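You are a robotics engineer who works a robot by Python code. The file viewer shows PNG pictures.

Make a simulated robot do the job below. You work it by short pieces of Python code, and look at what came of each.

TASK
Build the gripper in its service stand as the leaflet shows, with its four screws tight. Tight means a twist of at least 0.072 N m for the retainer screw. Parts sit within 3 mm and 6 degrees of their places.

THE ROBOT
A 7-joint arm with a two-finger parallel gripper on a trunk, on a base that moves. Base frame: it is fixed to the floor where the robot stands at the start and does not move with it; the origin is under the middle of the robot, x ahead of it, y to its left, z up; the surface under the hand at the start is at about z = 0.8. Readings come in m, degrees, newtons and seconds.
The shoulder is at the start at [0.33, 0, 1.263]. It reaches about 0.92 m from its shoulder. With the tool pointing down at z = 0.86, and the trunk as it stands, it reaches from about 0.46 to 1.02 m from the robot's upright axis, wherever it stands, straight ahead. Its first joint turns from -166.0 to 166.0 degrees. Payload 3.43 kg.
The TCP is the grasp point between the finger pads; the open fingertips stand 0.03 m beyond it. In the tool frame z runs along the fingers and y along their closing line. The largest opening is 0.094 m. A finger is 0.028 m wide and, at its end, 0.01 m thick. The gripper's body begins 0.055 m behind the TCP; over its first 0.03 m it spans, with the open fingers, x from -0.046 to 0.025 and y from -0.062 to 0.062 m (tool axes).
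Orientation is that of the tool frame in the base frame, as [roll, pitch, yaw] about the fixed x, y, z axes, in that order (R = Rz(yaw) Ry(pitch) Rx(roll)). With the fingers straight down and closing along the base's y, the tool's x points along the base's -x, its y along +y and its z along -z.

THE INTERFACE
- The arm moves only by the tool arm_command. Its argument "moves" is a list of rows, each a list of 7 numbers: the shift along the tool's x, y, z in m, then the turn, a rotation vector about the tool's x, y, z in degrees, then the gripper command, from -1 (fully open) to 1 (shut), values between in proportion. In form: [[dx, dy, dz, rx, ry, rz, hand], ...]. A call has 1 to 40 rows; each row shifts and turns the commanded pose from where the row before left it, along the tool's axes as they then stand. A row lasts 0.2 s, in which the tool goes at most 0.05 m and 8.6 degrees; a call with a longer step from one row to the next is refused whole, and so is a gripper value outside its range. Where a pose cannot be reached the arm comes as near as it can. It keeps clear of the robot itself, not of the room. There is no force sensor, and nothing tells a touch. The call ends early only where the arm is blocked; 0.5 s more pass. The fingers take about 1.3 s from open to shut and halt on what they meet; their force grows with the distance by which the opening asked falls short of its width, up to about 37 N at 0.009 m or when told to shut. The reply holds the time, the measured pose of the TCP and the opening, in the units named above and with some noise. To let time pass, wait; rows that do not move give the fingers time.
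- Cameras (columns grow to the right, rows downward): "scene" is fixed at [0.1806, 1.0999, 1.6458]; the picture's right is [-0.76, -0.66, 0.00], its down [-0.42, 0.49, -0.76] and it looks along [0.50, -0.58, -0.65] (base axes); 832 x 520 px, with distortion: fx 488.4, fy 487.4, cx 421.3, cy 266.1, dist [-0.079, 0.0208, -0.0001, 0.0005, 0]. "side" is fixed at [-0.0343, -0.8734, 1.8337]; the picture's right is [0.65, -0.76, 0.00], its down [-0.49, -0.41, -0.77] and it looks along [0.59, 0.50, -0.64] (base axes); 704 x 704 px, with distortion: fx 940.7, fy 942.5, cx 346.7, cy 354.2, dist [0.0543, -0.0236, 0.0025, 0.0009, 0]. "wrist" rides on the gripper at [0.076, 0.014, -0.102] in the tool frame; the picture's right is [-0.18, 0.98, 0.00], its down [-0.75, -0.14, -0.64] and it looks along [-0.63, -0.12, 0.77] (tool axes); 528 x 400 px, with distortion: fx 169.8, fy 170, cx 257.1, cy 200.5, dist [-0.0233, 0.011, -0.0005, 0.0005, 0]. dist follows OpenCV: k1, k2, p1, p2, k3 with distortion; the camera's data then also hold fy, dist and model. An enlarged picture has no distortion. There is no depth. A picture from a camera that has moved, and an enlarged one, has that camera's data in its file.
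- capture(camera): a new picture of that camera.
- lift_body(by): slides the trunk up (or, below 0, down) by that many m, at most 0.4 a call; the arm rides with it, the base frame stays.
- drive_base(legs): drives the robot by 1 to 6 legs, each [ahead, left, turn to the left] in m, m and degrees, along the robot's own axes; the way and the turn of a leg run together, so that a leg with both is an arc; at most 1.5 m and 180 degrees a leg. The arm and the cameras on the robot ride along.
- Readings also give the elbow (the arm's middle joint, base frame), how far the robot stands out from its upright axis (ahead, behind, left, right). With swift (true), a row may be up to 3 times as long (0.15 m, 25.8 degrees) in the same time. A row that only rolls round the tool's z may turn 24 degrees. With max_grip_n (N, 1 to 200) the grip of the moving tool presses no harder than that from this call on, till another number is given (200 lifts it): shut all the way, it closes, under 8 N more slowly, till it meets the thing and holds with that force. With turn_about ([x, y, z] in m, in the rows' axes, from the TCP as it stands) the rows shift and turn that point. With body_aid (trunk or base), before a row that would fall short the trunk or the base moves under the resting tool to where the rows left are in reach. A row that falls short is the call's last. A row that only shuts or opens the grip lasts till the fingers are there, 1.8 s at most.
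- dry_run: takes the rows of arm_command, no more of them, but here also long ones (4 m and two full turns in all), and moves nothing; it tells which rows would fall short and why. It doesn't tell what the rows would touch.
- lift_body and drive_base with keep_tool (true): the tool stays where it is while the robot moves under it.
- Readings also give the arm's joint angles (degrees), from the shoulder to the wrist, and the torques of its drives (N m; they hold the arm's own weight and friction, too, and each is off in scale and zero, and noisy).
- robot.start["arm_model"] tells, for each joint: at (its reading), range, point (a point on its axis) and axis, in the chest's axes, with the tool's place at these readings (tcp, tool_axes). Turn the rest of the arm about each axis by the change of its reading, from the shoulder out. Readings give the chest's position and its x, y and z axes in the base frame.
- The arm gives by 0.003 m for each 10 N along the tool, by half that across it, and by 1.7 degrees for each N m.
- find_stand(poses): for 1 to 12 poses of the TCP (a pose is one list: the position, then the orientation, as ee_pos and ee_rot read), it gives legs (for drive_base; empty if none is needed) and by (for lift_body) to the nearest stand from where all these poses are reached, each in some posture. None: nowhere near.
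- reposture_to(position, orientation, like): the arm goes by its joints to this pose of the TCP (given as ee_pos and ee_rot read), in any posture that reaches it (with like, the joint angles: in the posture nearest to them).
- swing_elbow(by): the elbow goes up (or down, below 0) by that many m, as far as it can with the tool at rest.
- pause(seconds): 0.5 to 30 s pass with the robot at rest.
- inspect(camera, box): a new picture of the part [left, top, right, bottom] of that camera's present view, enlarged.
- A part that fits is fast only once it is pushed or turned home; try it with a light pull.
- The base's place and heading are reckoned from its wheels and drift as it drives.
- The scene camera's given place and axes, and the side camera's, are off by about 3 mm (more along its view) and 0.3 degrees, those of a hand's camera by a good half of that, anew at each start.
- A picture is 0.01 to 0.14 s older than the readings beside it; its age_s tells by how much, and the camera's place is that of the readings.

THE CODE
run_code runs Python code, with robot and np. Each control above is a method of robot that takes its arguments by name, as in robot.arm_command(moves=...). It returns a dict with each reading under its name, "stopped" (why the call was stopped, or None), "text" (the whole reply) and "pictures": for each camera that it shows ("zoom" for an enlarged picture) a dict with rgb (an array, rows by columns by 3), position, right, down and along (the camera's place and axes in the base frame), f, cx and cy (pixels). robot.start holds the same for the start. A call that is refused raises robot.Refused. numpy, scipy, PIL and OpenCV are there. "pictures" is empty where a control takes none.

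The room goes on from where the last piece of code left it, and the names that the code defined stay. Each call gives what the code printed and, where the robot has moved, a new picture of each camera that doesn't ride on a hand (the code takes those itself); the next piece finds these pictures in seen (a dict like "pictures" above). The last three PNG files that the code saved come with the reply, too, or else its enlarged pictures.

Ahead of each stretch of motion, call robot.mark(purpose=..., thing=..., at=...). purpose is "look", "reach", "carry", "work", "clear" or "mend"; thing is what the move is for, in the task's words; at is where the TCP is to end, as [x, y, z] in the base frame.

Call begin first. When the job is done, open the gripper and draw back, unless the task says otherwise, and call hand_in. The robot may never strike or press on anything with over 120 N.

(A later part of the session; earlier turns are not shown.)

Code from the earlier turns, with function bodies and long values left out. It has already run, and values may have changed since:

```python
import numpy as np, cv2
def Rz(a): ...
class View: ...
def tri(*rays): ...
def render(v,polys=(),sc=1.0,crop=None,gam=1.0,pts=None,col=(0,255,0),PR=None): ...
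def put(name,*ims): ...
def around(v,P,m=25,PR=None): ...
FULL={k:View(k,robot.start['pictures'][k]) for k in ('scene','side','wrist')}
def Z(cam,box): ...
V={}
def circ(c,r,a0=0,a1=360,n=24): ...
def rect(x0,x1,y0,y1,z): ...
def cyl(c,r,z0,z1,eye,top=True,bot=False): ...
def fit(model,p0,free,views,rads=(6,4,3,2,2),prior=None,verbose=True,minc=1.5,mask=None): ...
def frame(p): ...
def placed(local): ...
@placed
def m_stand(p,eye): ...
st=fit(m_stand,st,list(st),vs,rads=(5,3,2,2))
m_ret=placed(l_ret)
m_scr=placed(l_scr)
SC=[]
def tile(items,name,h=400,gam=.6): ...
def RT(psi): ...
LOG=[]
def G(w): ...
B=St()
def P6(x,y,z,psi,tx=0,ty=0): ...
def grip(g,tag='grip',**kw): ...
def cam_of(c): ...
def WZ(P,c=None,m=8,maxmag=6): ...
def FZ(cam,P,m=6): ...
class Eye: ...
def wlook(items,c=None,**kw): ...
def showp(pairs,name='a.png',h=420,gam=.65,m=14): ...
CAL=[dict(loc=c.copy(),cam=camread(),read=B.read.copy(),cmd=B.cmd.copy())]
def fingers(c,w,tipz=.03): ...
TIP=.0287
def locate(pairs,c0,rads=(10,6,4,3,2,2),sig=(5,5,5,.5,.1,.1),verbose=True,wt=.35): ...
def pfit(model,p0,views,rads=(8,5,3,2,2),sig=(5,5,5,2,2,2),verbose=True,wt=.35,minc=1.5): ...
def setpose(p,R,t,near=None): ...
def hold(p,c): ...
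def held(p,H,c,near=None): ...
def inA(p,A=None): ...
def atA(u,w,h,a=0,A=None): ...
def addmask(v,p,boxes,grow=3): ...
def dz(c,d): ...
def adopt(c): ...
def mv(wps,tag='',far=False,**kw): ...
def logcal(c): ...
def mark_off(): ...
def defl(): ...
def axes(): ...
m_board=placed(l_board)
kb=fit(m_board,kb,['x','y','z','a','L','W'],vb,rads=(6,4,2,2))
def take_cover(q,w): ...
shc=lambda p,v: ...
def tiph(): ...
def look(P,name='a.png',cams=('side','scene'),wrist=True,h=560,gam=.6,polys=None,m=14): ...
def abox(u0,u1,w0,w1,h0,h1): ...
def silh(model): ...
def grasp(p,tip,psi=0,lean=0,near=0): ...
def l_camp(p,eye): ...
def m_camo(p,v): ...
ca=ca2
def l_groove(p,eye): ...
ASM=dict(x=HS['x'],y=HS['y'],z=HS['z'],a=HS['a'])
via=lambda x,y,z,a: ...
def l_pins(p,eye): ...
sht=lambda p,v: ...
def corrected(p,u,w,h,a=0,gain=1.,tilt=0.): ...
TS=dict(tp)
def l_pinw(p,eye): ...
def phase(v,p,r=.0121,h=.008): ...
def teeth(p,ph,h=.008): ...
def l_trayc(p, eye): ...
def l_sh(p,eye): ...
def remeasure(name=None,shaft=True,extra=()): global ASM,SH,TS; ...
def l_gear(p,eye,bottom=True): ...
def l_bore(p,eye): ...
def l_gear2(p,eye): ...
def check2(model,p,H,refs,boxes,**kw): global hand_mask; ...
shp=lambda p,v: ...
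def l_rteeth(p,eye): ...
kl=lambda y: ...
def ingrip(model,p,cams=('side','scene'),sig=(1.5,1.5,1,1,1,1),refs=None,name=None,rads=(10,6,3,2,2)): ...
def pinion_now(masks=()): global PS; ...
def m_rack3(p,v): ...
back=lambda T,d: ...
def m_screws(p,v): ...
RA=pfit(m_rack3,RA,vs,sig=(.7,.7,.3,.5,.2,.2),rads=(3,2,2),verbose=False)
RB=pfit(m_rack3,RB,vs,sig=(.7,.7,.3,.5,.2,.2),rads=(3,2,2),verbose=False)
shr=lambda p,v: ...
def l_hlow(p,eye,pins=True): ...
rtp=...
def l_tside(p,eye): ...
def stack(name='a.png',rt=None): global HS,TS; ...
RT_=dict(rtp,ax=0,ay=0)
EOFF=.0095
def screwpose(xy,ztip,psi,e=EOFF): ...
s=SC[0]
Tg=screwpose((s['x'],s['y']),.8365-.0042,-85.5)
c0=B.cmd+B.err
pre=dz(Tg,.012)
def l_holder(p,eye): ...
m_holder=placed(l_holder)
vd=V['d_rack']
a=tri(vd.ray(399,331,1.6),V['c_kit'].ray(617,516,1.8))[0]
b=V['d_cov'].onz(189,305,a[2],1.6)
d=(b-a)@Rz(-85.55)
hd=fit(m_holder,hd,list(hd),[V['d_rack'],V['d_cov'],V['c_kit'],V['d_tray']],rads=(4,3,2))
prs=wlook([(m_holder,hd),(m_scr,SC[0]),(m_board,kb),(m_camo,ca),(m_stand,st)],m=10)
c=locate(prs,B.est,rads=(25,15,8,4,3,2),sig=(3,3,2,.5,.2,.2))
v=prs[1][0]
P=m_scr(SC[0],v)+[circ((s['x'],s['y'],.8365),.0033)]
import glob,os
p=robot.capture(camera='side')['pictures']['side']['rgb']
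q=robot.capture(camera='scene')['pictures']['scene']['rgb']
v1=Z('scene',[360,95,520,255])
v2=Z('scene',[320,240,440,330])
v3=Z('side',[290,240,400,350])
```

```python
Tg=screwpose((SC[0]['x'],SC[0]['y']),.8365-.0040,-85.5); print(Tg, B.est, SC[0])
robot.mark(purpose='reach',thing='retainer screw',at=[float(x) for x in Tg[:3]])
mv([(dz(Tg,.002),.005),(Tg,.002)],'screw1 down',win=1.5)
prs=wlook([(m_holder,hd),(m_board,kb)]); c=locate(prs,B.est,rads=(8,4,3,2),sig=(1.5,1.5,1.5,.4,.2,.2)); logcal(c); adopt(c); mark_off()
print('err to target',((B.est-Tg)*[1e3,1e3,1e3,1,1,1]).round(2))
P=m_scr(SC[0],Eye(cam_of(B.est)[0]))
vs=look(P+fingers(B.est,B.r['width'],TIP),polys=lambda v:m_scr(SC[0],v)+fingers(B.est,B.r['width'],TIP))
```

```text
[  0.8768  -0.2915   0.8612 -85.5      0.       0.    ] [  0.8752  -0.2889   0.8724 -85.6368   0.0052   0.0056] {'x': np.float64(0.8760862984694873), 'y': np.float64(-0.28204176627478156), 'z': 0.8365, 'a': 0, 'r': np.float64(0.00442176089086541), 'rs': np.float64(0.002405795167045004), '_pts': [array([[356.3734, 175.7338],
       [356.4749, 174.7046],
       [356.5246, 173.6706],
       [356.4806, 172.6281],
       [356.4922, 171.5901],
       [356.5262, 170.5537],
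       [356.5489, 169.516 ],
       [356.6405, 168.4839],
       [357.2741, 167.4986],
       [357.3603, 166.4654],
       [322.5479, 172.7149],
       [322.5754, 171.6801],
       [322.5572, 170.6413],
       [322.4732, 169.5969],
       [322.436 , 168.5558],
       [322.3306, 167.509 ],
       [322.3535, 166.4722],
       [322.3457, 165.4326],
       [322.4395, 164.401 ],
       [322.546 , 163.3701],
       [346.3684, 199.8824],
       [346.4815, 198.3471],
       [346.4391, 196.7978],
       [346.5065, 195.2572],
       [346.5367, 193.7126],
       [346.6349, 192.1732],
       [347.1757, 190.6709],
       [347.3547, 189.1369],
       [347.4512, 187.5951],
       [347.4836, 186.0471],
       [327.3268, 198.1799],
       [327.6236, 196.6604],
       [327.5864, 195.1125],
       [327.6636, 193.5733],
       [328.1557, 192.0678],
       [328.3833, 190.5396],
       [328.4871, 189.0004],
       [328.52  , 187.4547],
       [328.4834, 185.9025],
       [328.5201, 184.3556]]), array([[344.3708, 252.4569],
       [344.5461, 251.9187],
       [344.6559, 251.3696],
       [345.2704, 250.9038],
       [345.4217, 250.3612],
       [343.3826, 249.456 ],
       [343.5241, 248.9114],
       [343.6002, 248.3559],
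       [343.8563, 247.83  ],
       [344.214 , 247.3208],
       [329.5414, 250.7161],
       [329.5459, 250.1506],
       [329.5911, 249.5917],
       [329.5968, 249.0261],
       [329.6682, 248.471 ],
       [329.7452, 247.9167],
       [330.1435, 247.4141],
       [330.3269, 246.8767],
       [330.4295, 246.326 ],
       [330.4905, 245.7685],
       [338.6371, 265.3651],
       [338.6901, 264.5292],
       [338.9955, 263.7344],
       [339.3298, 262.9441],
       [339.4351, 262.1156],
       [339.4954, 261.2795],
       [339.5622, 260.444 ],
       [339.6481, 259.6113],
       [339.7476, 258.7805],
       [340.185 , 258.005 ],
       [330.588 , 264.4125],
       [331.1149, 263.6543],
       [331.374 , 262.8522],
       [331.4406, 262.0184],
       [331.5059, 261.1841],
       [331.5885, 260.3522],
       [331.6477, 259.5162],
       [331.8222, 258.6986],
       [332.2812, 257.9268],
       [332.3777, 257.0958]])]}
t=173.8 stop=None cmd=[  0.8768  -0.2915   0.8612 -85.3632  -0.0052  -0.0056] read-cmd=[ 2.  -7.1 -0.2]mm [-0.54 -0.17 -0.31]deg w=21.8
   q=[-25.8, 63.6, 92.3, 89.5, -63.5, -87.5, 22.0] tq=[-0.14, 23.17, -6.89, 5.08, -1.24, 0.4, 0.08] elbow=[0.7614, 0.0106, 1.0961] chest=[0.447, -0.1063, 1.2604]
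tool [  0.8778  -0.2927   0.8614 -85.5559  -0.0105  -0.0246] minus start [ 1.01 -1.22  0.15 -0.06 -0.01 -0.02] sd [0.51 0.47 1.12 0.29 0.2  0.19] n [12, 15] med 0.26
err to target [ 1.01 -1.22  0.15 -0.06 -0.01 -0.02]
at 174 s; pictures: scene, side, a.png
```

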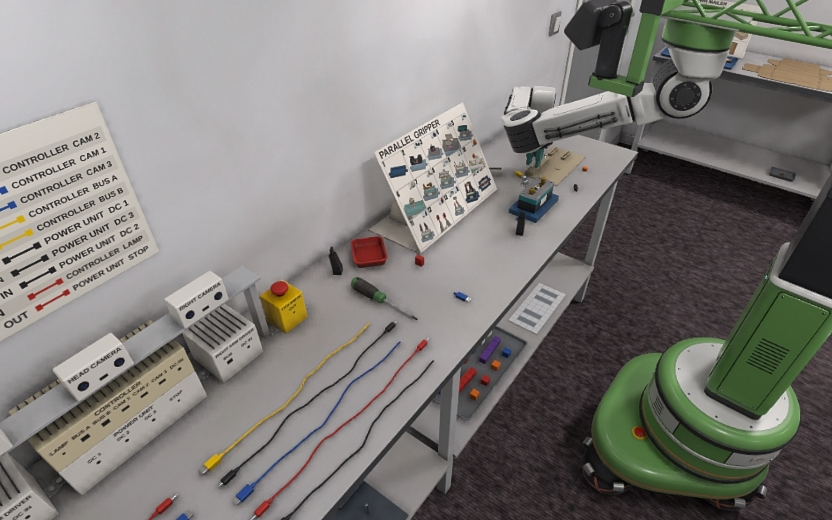

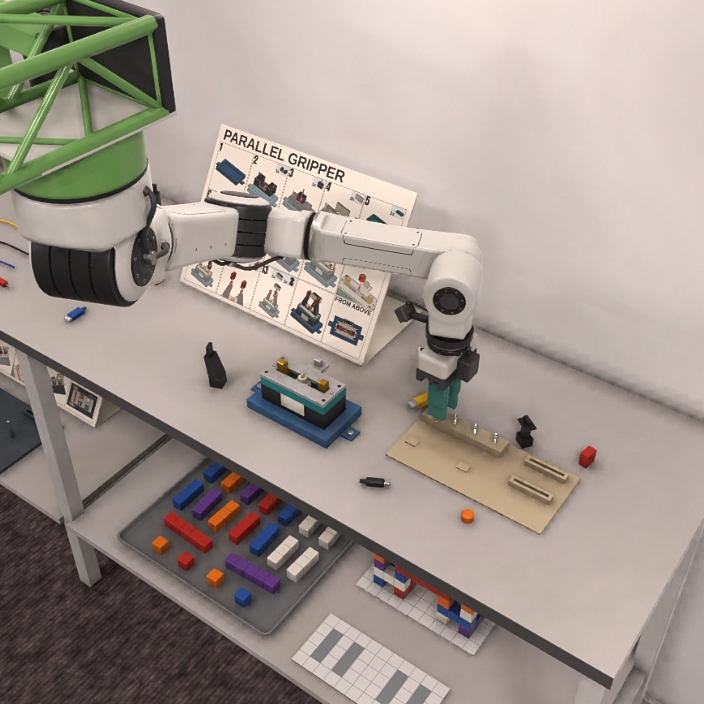

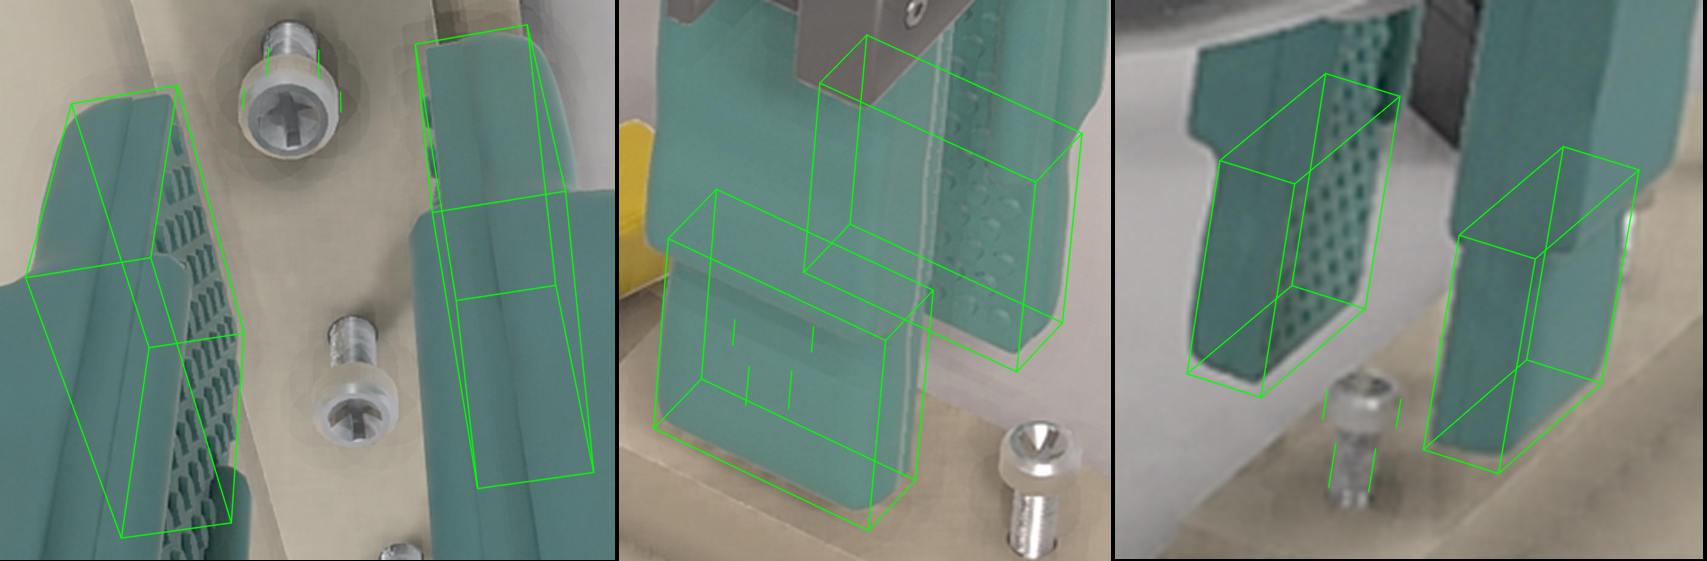

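```python
def l_screw(p,e,L=.0105):
    hh=p.get('hh',.0045); o=cyl((0,0),p.get('r',.00445),-hh,-.0013,e,top=False,bot=True)+[circ((0,0,0),p.get('rt',.0035))]
    o+=cyl((0,0),p.get('rs',.00245),-hh-p.get('L',L),-hh-.004,e,top=False)
    return o
m_screw=placed(l_screw)
s0=dict(x=SC[0]['x'],y=SC[0]['y'],z=.8368,a=0,r=.00445,rt=.0035,hh=.0045,rs=.00245)
s1=dict(s0,x=SC[1]['x'],y=SC[1]['y']); s2=dict(s0,x=SC[2]['x'],y=SC[2]['y']); s3=dict(s0,x=SC[3]['x'],y=SC[3]['y'])
e=Eye(cam_of(B.est)[0])
vw=WZ(m_screw(s0,e)+m_screw(s1,e)); vw.m=None
vs=FZ('side',m_screw(s2,FULL['side'])); vs.m=None; vc=FZ('scene',m_screw(s0,FULL['scene'])); vc.m=None
s2=fit(m_screw,s2,['x','y','z','r','rt','hh'],[vs],prior={'x':(s2['x'],.0002)},rads=(4,3,2,2))
s1=fit(m_screw,s1,['x','y','z','r','rt','hh'],[vs,vw],prior={'x':(s1['x'],.0005)},rads=(4,3,2,2))
s0=fit(m_screw,s0,['x','y','z','r','rt','hh'],[vc,vw],rads=(4,3,2,2))
tile([(m_screw,s0,vw),(m_screw,s1,vw),(m_screw,s1,vs),(m_screw,s2,vs),(m_screw,s0,vc)],'a.png',450)
print('in hand',hold(s0,B.est)[1]*1000)
```

```text
x=881.43(0.14) y=-351.70(0.09) z=836.38(0.18) r=4.50(0.05) rt=2.83(0.06) hh=3.97(0.17) | n [72] med 0.11
x=878.56(0.03) y=-316.98(0.04) z=836.56(0.08) r=4.49(0.03) rt=2.83(0.04) hh=3.96(0.13) | n [72, 70] med 0.20
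x=875.82(0.02) y=-281.84(0.12) z=837.21(0.23) r=4.54(0.02) rt=3.57(0.03) hh=3.84(0.16) | n [70, 68] med 0.16
in hand [11.0182 -1.1742 24.1372]
at 174 s; pictures: a.png
```

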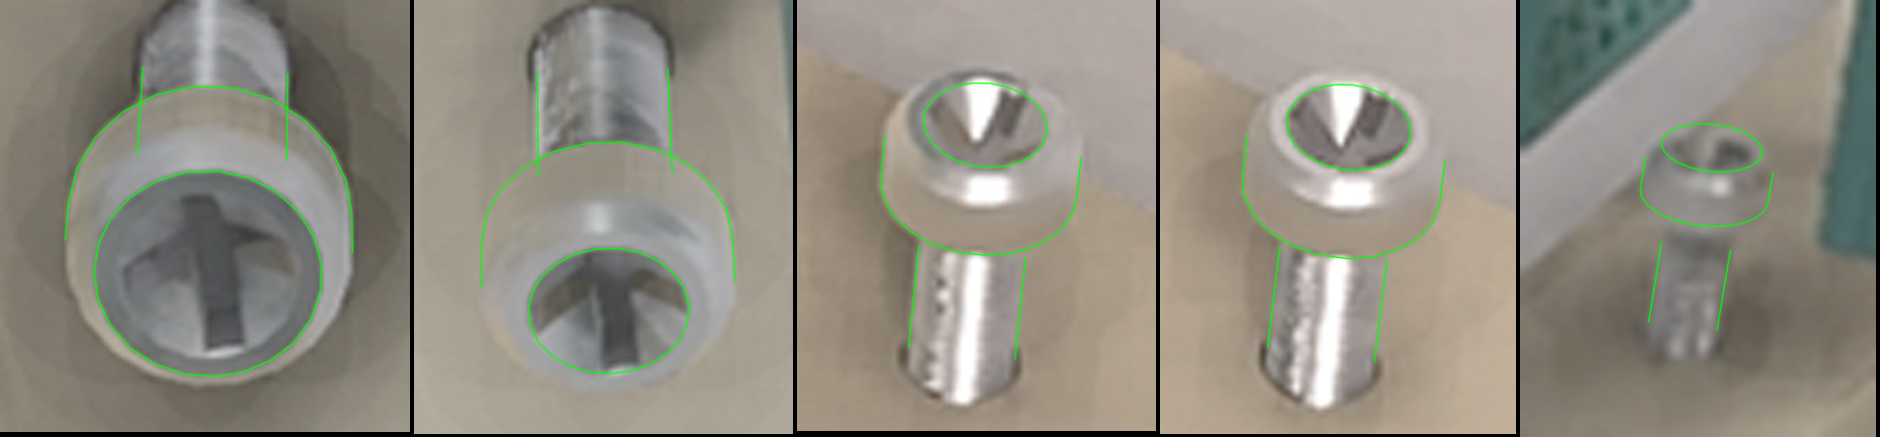

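```python
SCR=dict(a=0,r=.0045,rt=.00283,hh=.004,rs=.00245,z=.8365)
SS=[dict(SCR,x=x,y=y) for x,y in [(.8759,-.2820),(.8786,-.3169),(.8814,-.3517),(.8841,-.3866)]]
Tg=screwpose((SS[0]['x'],SS[0]['y']),.8316,-85.5,.0092)
T=B.est+.85*(Tg-B.est); T[2]=Tg[2]
mv([(T,.002)],'screw1 centre',win=1,quiet=True)
grip(1,max_grip_n=25)
def l_scr2(p,e):
    hh=.004; o=cyl((0,0),.0045,-hh,-.0013,e,top=False,bot=True)+[circ((0,0,0),p.get('rt',.00283))]
    if p.get('L',0)>.002: o+=cyl((0,0),.00245,-hh-p['L'],-hh-p.get('L0',.004),e,top=False)
    return o
m_s=placed(l_scr2)
e=Eye(cam_of(B.est)[0]); s0=dict(SS[0],L=.0105)
vw=WZ(m_s(s0,e)); vw.m=None
vs=look(m_s(s0,e)+fingers(B.est,B.r['width'],TIP),polys=lambda v:m_s(s0,v))
```

```text
t=176.3 stop=None cmd=[  0.8768  -0.2914   0.8603 -85.3157   0.0037   0.0153] read-cmd=[ 0.7 -5.6  0.4]mm [-0.58 -0.19 -0.23]deg w=7.9
   q=[-26.1, 63.5, 92.4, 89.8, -63.4, -87.5, 22.0] tq=[0.29, 23.13, -7.05, 4.46, -1.23, 0.42, 0.09] elbow=[0.7601, 0.0112, 1.0941] chest=[0.4469, -0.1063, 1.2605]
at 176 s; pictures: scene, side, a.png
```

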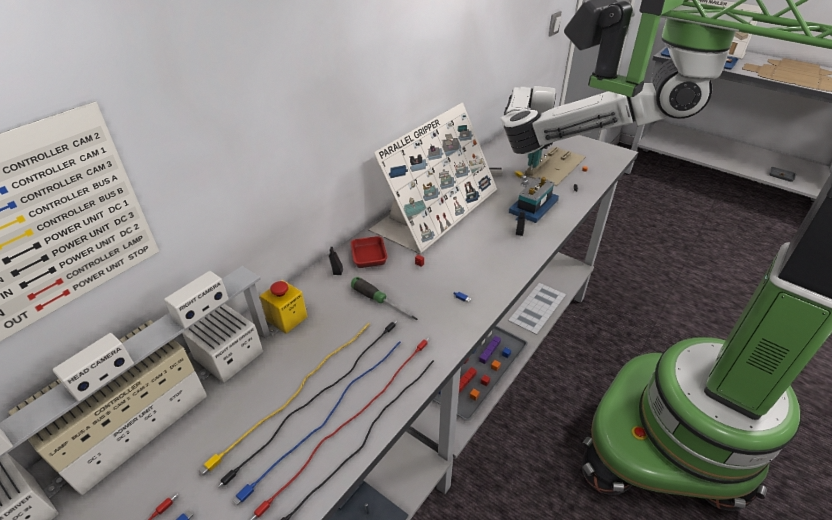

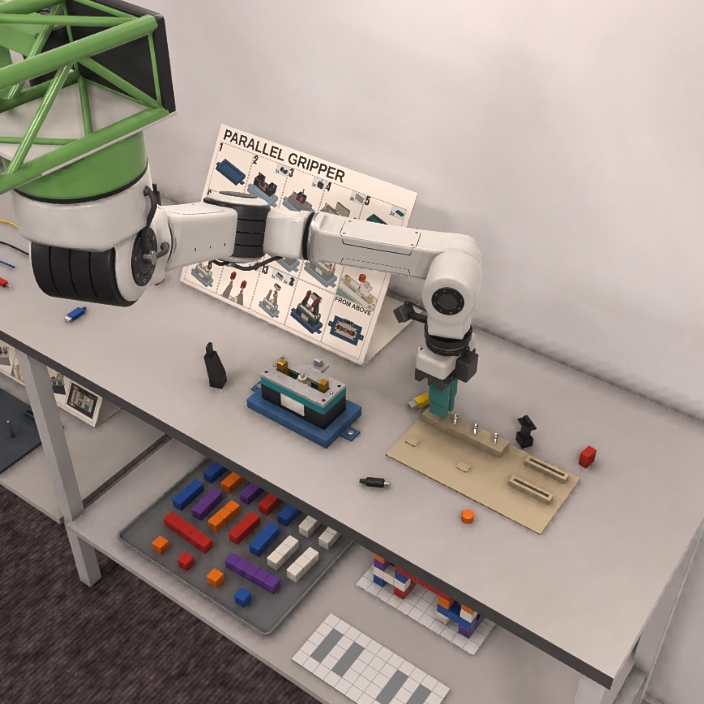

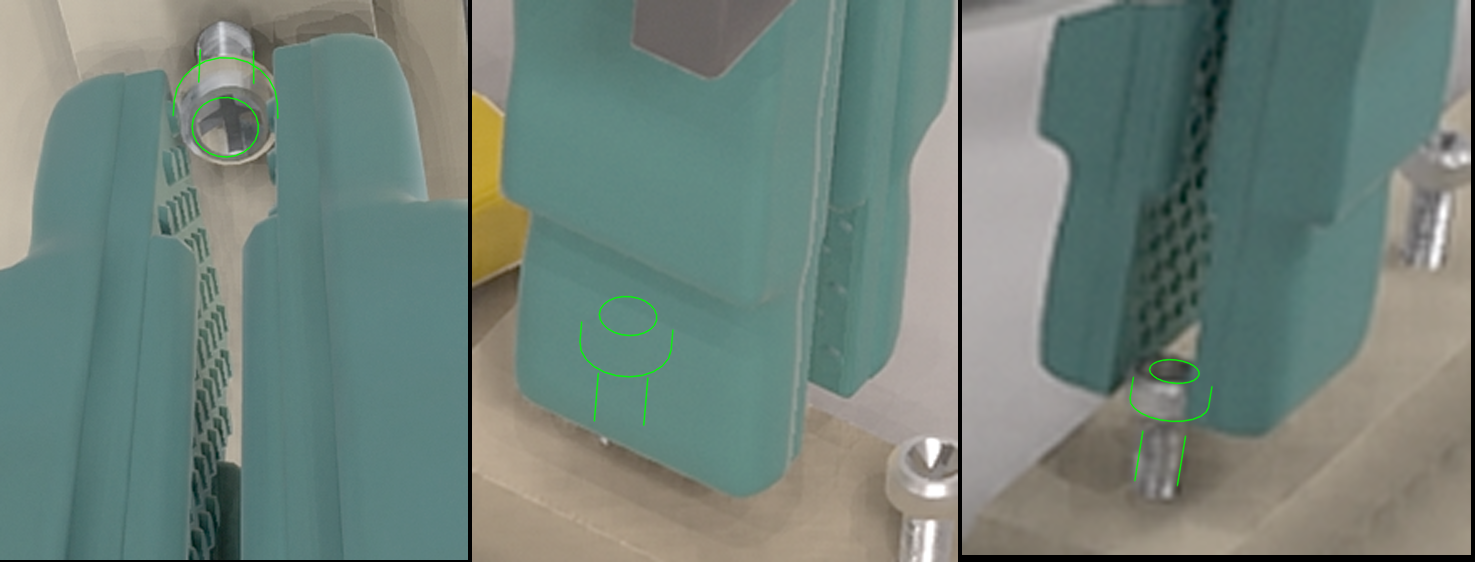

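```python
def holeA(su,sw,h=58.9,A=None):
    return atA(56*su,20*sw,h,0,A)[1]
HO=holeA(1,-1); T1=screwpose(HO[:2],ASM['z']+.097,-61,.0092); print(T1)
robot.mark(purpose='carry',thing='retainer screw',at=[float(x) for x in screwpose(HO[:2],ASM['z']+.066,-61,.0092)[:3]])
c0=B.est.copy()
mv([(dz(c0,.022),.010),(dz(c0,.06),.025),(dz(T1,.012),.035),(T1,.008)],'screw1 carry',win=2)
prs=wlook([(m_ret,RT_),(m_stand,st)]); c=locate(prs,B.est,rads=(25,15,8,4,3,2),sig=(3,3,2,.5,.2,.2)); logcal(c); adopt(c); mark_off()
showp(prs,'b.png')
Hs=(RT(0).T@np.eye(3),np.array([.0092,0,TIP-.0049]))
sh=dict(SCR,L=.025); sh=held(sh,Hs,B.est); print(inA(sh))
vs=look(m_s(sh,Eye(cam_of(B.est)[0]))+abox(50,62,-26,-14,58,59),polys=lambda v:m_s(sh,v))
```

```text
[  0.7489  -0.1737   0.9394 -61.       0.       0.    ]
t=179.3 stop=None cmd=[  0.7489  -0.1737   0.9394 -60.8073   0.0053   0.019 ] read-cmd=[ 1.9 -4.9 -2. ]mm [-0.19  0.09 -0.19]deg w=7.4
   q=[-52.3, 67.5, 97.5, 126.2, -67.3, -97.4, -12.0] tq=[0.12, 17.88, -5.9, 4.64, -1.24, 0.34, 0.03] elbow=[0.6809, 0.1453, 1.1152] chest=[0.447, -0.1063, 1.26]
tool [  0.7491  -0.173    0.9388 -60.9249   0.003    0.0111] minus start [ 0.18  0.75 -0.61  0.08  0.    0.01] sd [0.37 0.32 0.56 0.21 0.19 0.18] n [236, 57] med 0.40
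[ 55.27 -19.78 101.3   24.58  -0.01   0.01]
at 179 s; pictures: scene, side, b.png, a.png
```

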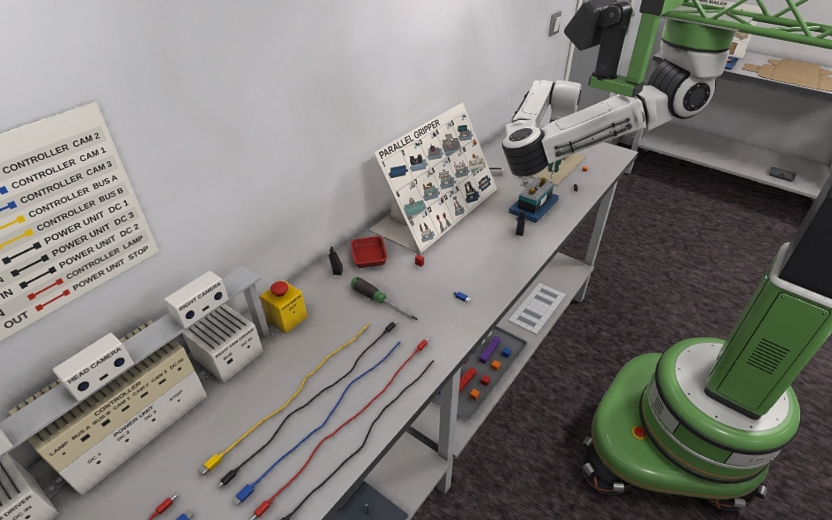

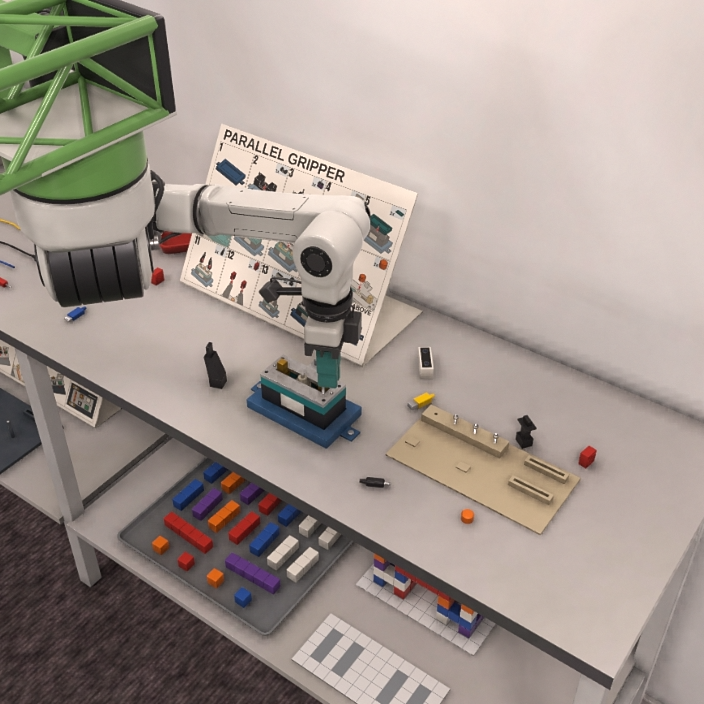

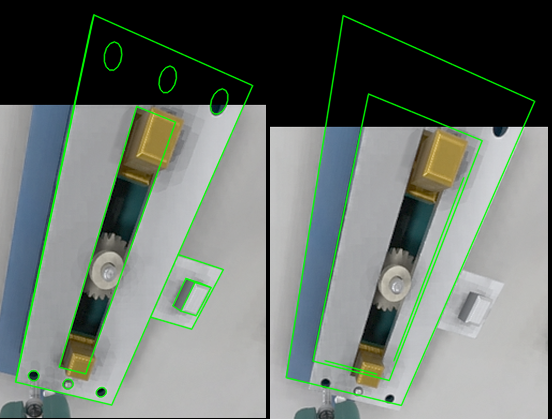

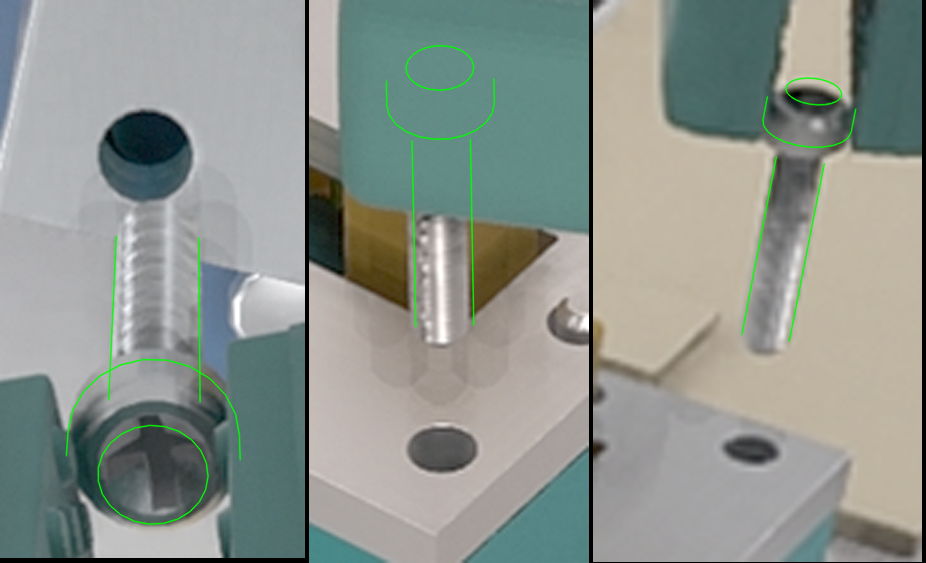

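```python
def l_scr3(p,e):
    L=p.get('L',.025); o=cyl((0,0),.0045,-.004,-.0013,e,top=False,bot=True)+[circ((0,0,0),.00283)]
    a=cyl((0,0),.00247,-.004-L+.0005,-.008,e,top=False,bot=True); return o+a
m_s3=placed(l_scr3)
def l_shank(p,e):
    L=p.get('L',.025); return cyl((0,0),.00247,-.004-L+.0005,-.004-L+.012,e,top=False,bot=True)
m_shank=placed(l_shank)
def m_sv(p,v): return m_shank(p,v) if getattr(v,'cam','')=='side' else m_s3(p,v)
def hole_model(su,sw): return placed(lambda p,e:[circ((0,0,0),p.get('r',.00289),n=32)])
m_hole=hole_model(1,1)
for v in vs: v.m=None
q=fit(m_sv,dict(sh,ax=0,ay=0),['x','y','z','ax','ay','L'],vs,rads=(8,5,3,2,2)); print(inA(q),hold(q,B.est)[1]*1000)
ho=dict(x=HO[0],y=HO[1],z=HO[2],a=0,r=.00289)
ho=fit(m_hole,ho,['x','y','z','r'],vs,rads=(6,4,3,2)); print(inA(ho))
ho2=fit(m_hole,dict(ho,z=HO[2]),['x','y'],vs[1:2],rads=(3,2)); print(inA(ho2))
ho3=fit(m_hole,dict(ho,z=HO[2]),['x','y'],vs[:1],rads=(3,2)); print(inA(ho3))
tile([(lambda p,v:m_sv(q,v)+m_hole(ho,v),None,v) for v in vs],'a.png',800)
```

```text
x=744.67(0.05) y=-164.76(0.12) z=914.08(0.17) ax=-0.13(0.21) ay=0.85(0.35) L=22.05(0.22) | n [69, 29, 82] med 0.46
[ 55.11 -19.68 100.38  24.58  -0.13   0.85] [ 9.3069  0.1591 24.7171]
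x=743.87(0.04) y=-165.59(0.05) z=872.68(0.10) r=2.97(0.03) | n [30, 30, 30] med 0.30
[ 55.88 -20.54  58.98  85.5    0.     0.  ]
x=743.70(0.07) y=-165.16(0.06) | n [30] med 0.09
[ 55.44 -20.68  58.9   85.5    0.     0.  ]
x=743.90(0.04) y=-165.65(0.04) | n [30] med 0.10
[ 55.94 -20.52  58.9   85.5    0.     0.  ]
at 179 s; pictures: a.png
```

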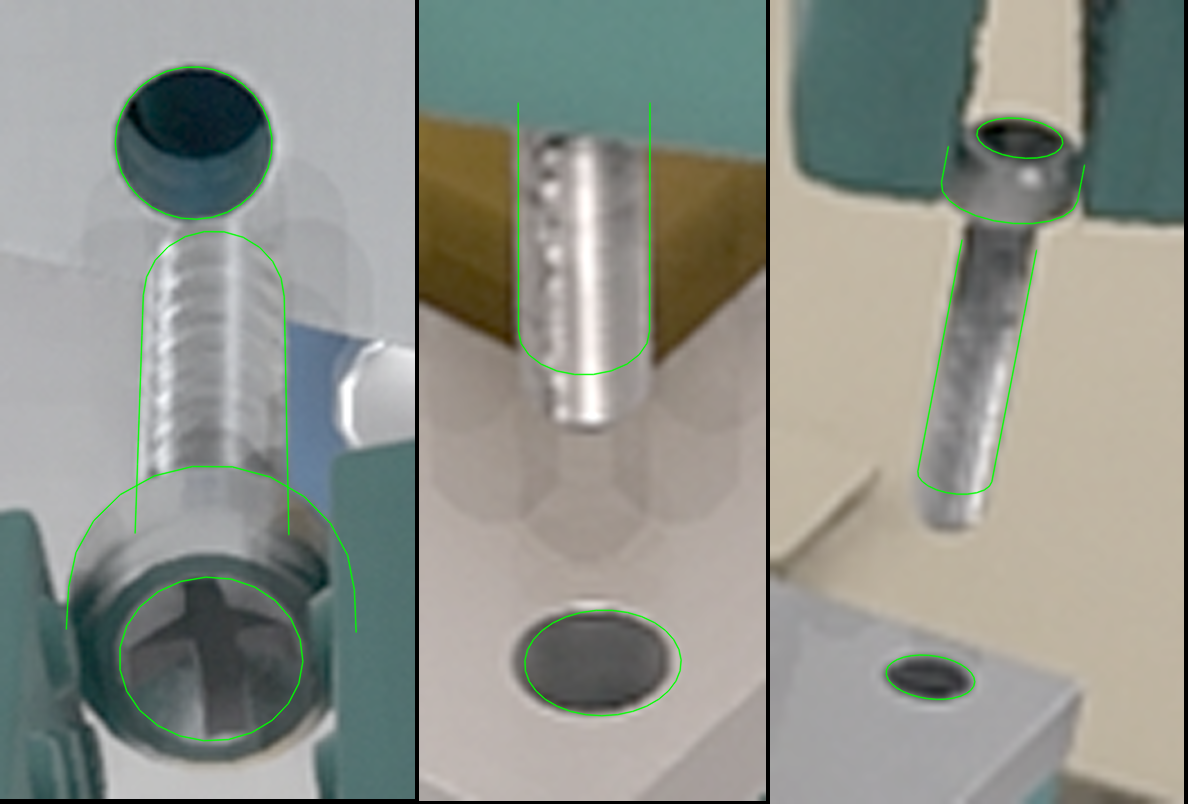

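```python
def l_scr3(p,e):
    L=p.get('L',.025); o=cyl((0,0),.0045,-.004,-.0013,e,top=False,bot=True)+[circ((0,0,0),.00283)]
    return o+cyl((0,0),.00247,-.004-p.get('Lv',L-.002),-.008,e,top=False)
m_s3=placed(l_scr3)
def l_shank(p,e): return cyl((0,0),.00247,-.004-p.get('Lv',.023),-.004-p.get('Lv',.023)+.011,e,top=False)
m_shank=placed(l_shank)
S1=dict(q,L=.025,ax=0,ay=0); S1.pop('_pts'); Hs=hold(S1,B.est)
eu,ew,ez=axes()
T=B.est+.85*(eu*(55.65-55.11)+ew*(-20.55+19.68))-ez*10.5
mv([(dz(T,.003),.005),(T,.002)],'screw1 near',win=1.5,quiet=True)
def m_ret_near(su,sw):
    def m(p,v):
        R,t=frame(p); c=np.array([.056*su,.02*sw]); out=[]
        for P in m_ret(p,v):
            L=(P-t)@R; k=np.linalg.norm(L[:,:2]-c,axis=1)<.06
            if k.sum()>=3: out.append(P[k])
        return out
    return m
def scheck(sp,Hs,su,sw,name='a.png',fitz=True):
    d=defl(); c0=B.cmd+B.err; B.est=c0
    prs=wlook([(m_ret,RT_)]); hp=held(sp,Hs,c0)
    addmask(prs[0][0],hp,[(-.0045,.0045,-.0045,.0045,-.004,0),(-.0025,.0025,-.0025,.0025,-.029,0)],4)
    c=locate(prs,c0,rads=(10,6,4,3,2),sig=(1.5,1.5,1.5,.4,.15,.15)); print('defl',d.round(1)); logcal(c); adopt(c); mark_off()
    hp=held(sp,Hs,c); P=m_s3(hp,Eye(cam_of(c)[0]))+abox(56*su-5,56*su+5,20*sw-5,20*sw+5,58,59)
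    vs=[WZ(P),FZ('side',P),FZ('scene',P)]
    for v in vs: v.m=None
    print('by the hand',inA(hp)); q=pfit(m_sv,hp,vs,rads=(5,3,2,2),sig=(.7,.7,.7,.01,1,1)); print('seen',inA(q),'in hand',(hold(q,c)[1]*1000).round(2))
    R,t=frame(q); print('tip',inA(setpose(q,R,t-R[:,2]*.029))[:3])
    ho=dict(zip('xyz',holeA(su,sw,A=dict(RT_,z=ASM['z'],ax=0,ay=0))),a=0,r=.0029)
    tile([(lambda p,v:m_sv(q,v)+m_hole(ho,v),None,v) for v in vs],name,700); B.vs=vs
    return q,hold(q,c)
S1,Hs=scheck(S1,Hs,1,-1)
```

```text
tool [  0.7488  -0.1744   0.9293 -60.9337   0.0042  -0.0013] minus start [ 0.46 -0.89  0.99 -0.01  0.   -0.01] sd [0.4  0.3  0.67 0.24 0.15 0.15] n [205] med 0.38
defl [-0.  -0.3  2.4 -0.1  0.   0. ]
by the hand [ 56.49 -20.03  90.87  24.57   0.01  -0.  ]
part [  0.7444  -0.1661   0.9047 -60.9337  -0.1214   0.2425] minus start [-0.01  0.03  0.1  -0.   -0.13  0.25] sd [0.13 0.22 0.37 0.01 0.49 0.69] n [60, 20, 72] med 0.48
seen [ 56.46 -20.03  90.97  24.57  -0.12   0.24] in hand [ 9.34  0.17 24.62]
tip [ 56.38 -20.14  61.97]
at 180 s; pictures: scene, side, a.png
```

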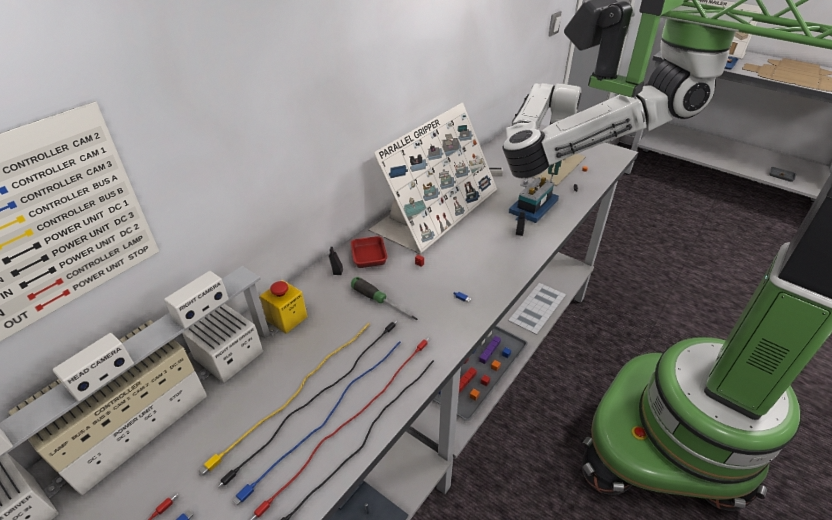

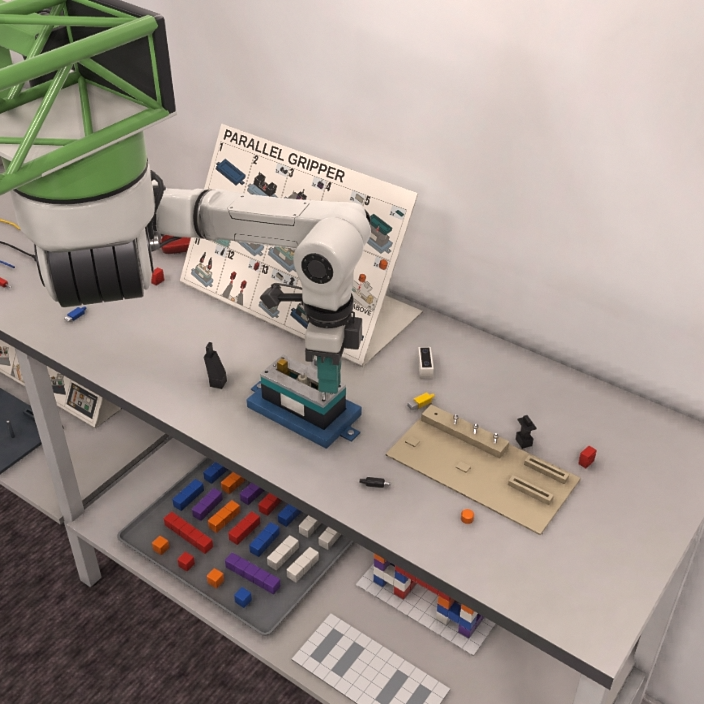

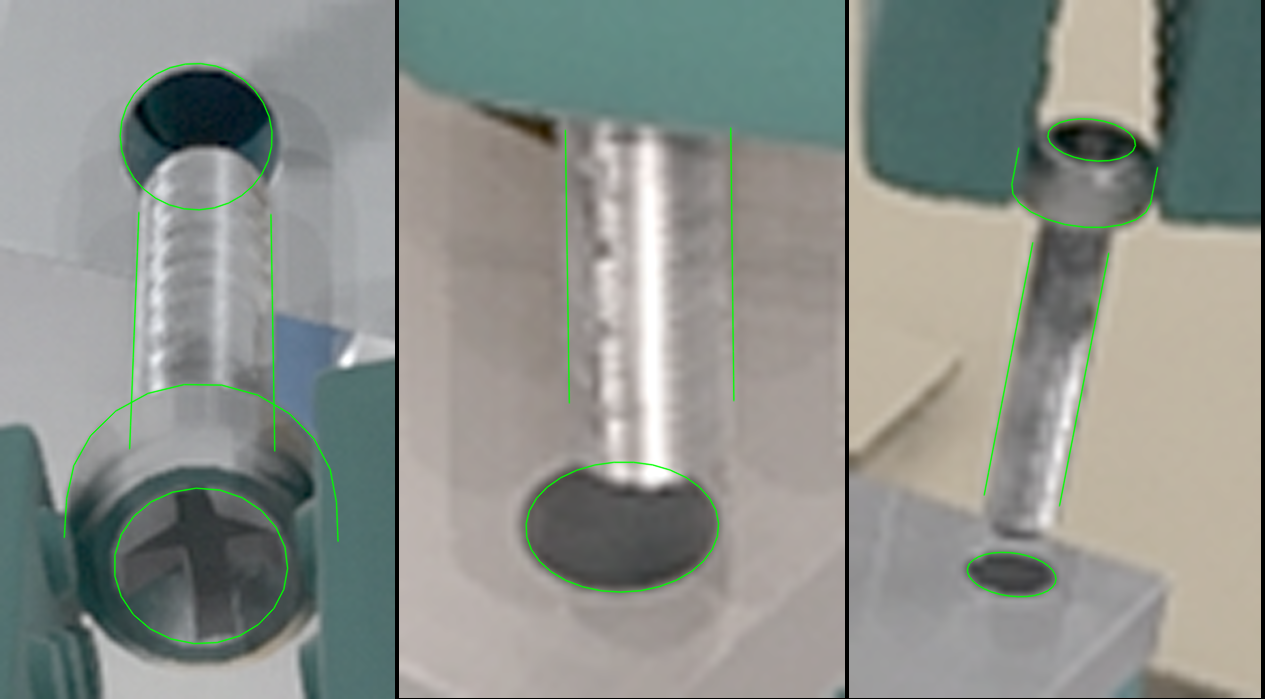

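```python
print(inA(TS),inA(RA),inA(RB))
T=B.est+.85*(eu*(55.62-56.4)+ew*(-20.45+20.1))
mv([(T-ez*1.5,.002),(T-ez*6,.003),(T-ez*19,.005)],'screw1 in',win=1.5)
print('defl',defl().round(1))
S1,Hs=scheck(S1,Hs,1,-1)
```

```text
[-0.3   0.05 38.22 -0.04  0.03  0.03] [-40.35  -0.16  42.71  -0.07  -0.05  -0.01] [  40.28   -0.34   42.67 -179.73    0.01    0.01]
t=182.0 stop=None cmd=[  0.7485  -0.1737   0.9103 -60.8073   0.0053   0.019 ] read-cmd=[-0.4 -5.7  9.1]mm [-0.19  0.03  0.12]deg w=7.4
   q=[-52.6, 66.0, 99.8, 124.7, -65.0, -96.0, -10.9] tq=[-0.29, 14.27, 3.09, -1.07, 1.73, 0.4, 0.12] elbow=[0.6769, 0.1416, 1.1051] chest=[0.447, -0.106, 1.2623]
defl [-0.8 -1.4  9.4 -0.1 -0.1  0.3]
tool [  0.7504  -0.1744   0.9136 -61.0929   0.0363  -0.0386] minus start [ 1.96 -0.66  3.32 -0.16  0.03 -0.04] sd [0.57 0.34 1.01 0.33 0.15 0.15] n [180] med 1.13
defl [-0.8 -1.4  9.4 -0.1 -0.1  0.3]
by the hand [ 56.59 -18.39  75.29  24.41  -0.07   0.25]
part [  0.746   -0.1663   0.8888 -61.0927  -0.9151   0.2795] minus start [-0.05 -0.14 -0.18  0.   -0.84  0.03] sd [0.14 0.27 0.49 0.01 0.57 0.84] n [63, 7, 57] med 0.64
seen [ 56.73 -18.45  75.11  24.41  -0.92   0.28] in hand [ 9.24  0.06 24.79]
tip [ 56.79 -18.93  46.11]
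at 182 s; pictures: scene, side, a.png
```

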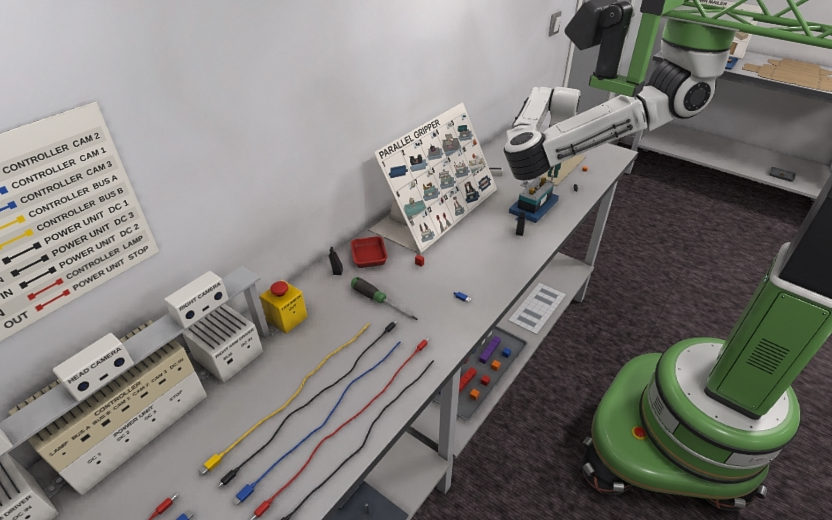

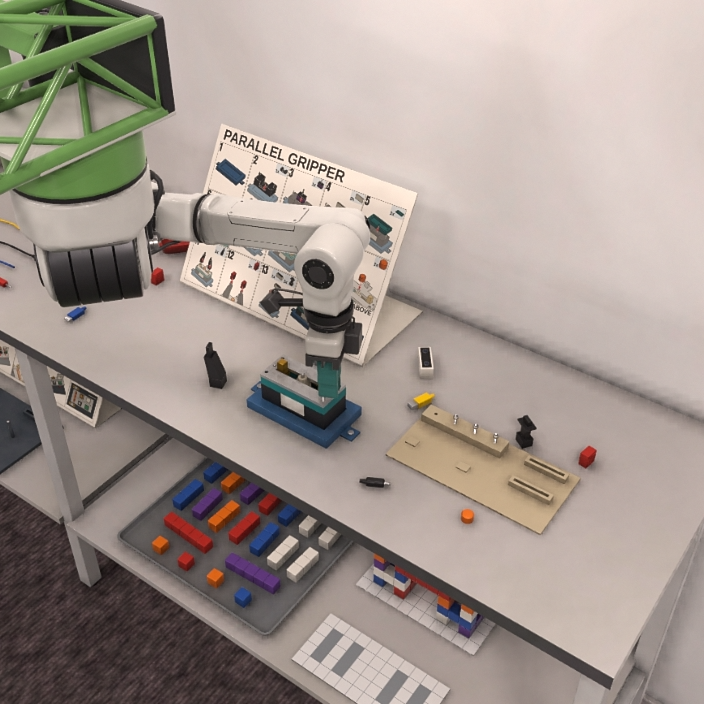

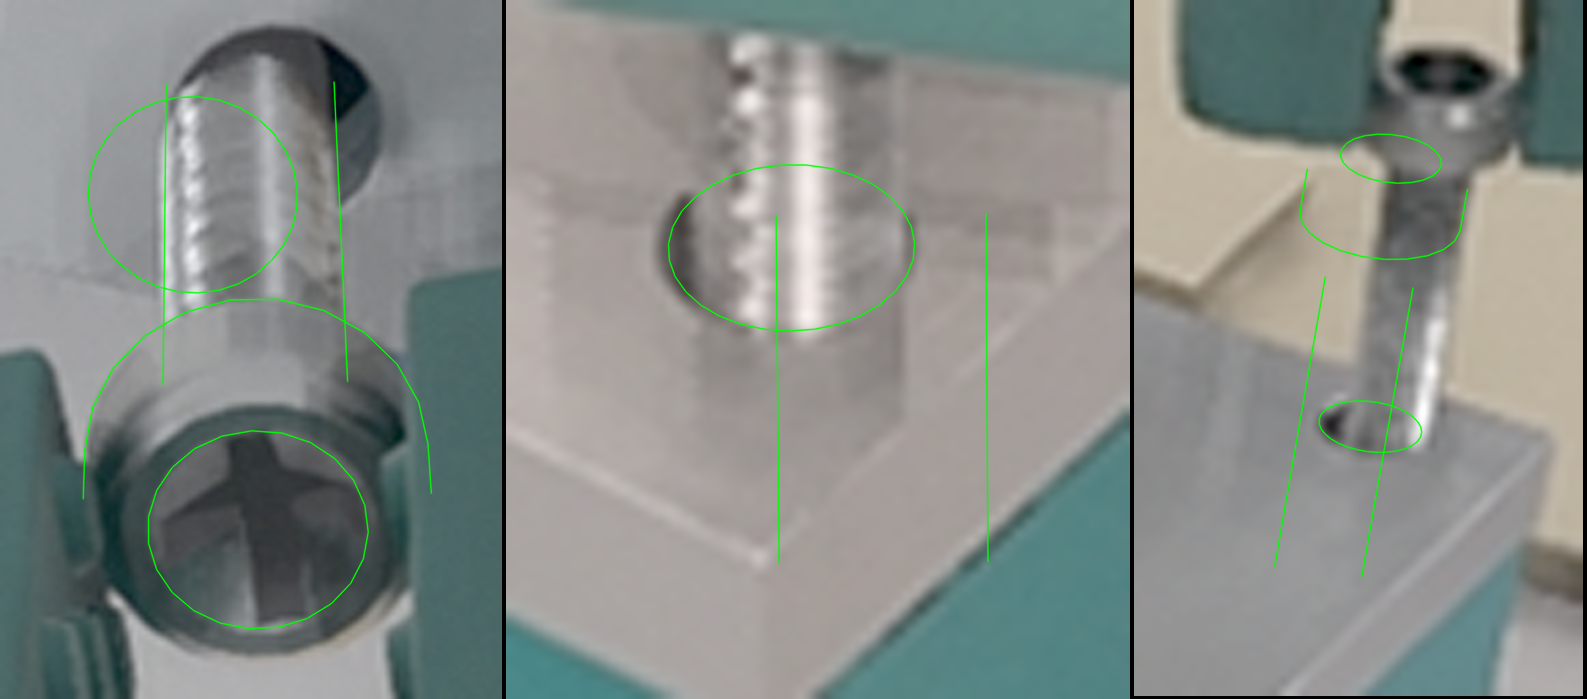

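```python
CAL.pop(); cl=CAL[-1]
B.cmd=LOG[-1]['cmd'].copy(); B.err=np.r_[0,0,0,cl['loc'][3:]-cl['cmd'][3:]]; B.off=(cl['read']+cl['cam'])/2-cl['loc']
print(B.cmd,B.err,defl().round(1))
def scheck(sp,Hs,su,sw,name='a.png',touch=None,show=True,zsig=1.5):
    d=defl(); c0=B.cmd+B.err; exp=c0.copy()
    if touch is None: touch=d[2]>2.5
    if touch: c0[:3]+=d[:3]/1000
    B.est=c0
    prs=wlook([(m_ret,RT_)]); hp=held(sp,Hs,c0)
    addmask(prs[0][0],hp,[(-.0045,.0045,-.0045,.0045,-.004,0),(-.0025,.0025,-.0025,.0025,-.029,0)],4)
    c=locate(prs,c0,rads=(14,8,5,3,2),sig=(1.5,1.5,zsig,.4,.15,.15)); print('defl',d.round(1))
    if touch: B.est=c; print('pressed back by',((c-exp)[:3]*1000).round(2))
    else: logcal(c); adopt(c); mark_off()
    hp=held(sp,Hs,c); P=m_s3(dict(hp,Lv=.015),Eye(cam_of(c)[0]))+abox(56*su-5,56*su+5,20*sw-5,20*sw+5,58,59)
    vs=[WZ(P),FZ('side',P),FZ('scene',P)]
    for v in vs: v.m=None
    hp['Lv']=float(np.clip((inA(hp)[2]-4-58.9)/1000,.005,.023))
    print('by the hand',inA(hp)); q=pfit(m_sv,hp,vs,rads=(5,3,2,2),sig=(.7,.7,.7,.01,1,1)); print('seen',inA(q),'in hand',(hold(q,c)[1]*1000).round(2))
    R,t=frame(q); print('tip',inA(setpose(q,R,t-R[:,2]*.029))[:3])
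    ho=dict(zip('xyz',holeA(su,sw,A=dict(RT_,z=ASM['z'],ax=0,ay=0))),a=0,r=.0029)
    if name: tile([(lambda p,v:m_sv(q,v)+m_hole(ho,v),None,v) for v in vs],name,600)
    B.vs=vs; B.prs=prs
    return q,hold(q,c)
def l_shank(p,e): return cyl((0,0),.00247,-.004-p.get('Lv',.023),min(-.0045,-.004-p.get('Lv',.023)+.009),e,top=False)
m_shank=placed(l_shank)
Hs=(RT(0).T@np.eye(3),np.array([.0093,0.00015,.0247]))
S1,H1=scheck(dict(SCR,L=.025,a=-61),Hs,1,-1)
stack('b.png',RT_)
```

```text
[  0.7485  -0.1737   0.9103 -60.8073   0.0053   0.019 ] [ 0.      0.      0.     -0.1264 -0.0011 -0.0203] [-0.8 -1.4  9.4 -0.1 -0.1  0.3]
tool [  0.7483  -0.1744   0.9201 -60.9077   0.0173  -0.0129] minus start [ 0.61  0.67  0.45  0.03  0.01 -0.01] sd [0.43 0.31 0.69 0.26 0.15 0.15] n [199] med 0.36
defl [-0.8 -1.4  9.4 -0.1 -0.1  0.3]
pressed back by [-0.2  -0.71  9.82]
by the hand [ 56.52 -20.58  81.7   24.6    0.02   0.01]
part [  0.7436  -0.1663   0.8955 -60.9077  -0.5075   0.4456] minus start [-0.3  -0.05  0.06  0.   -0.53  0.44] sd [0.14 0.23 0.37 0.01 0.57 0.78] n [67, 15, 71] med 0.41
seen [ 56.55 -20.89  81.76  24.6   -0.51   0.45] in hand [ 9.4  -0.14 24.64]
tip [ 56.46 -21.22  52.76]
housing [-0.51 -0.1  -0.    0.01 -0.   -0.  ] tray [-0.3   0.03 38.22 -0.07  0.03  0.03]
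at 182 s; pictures: a.png, b.png
```

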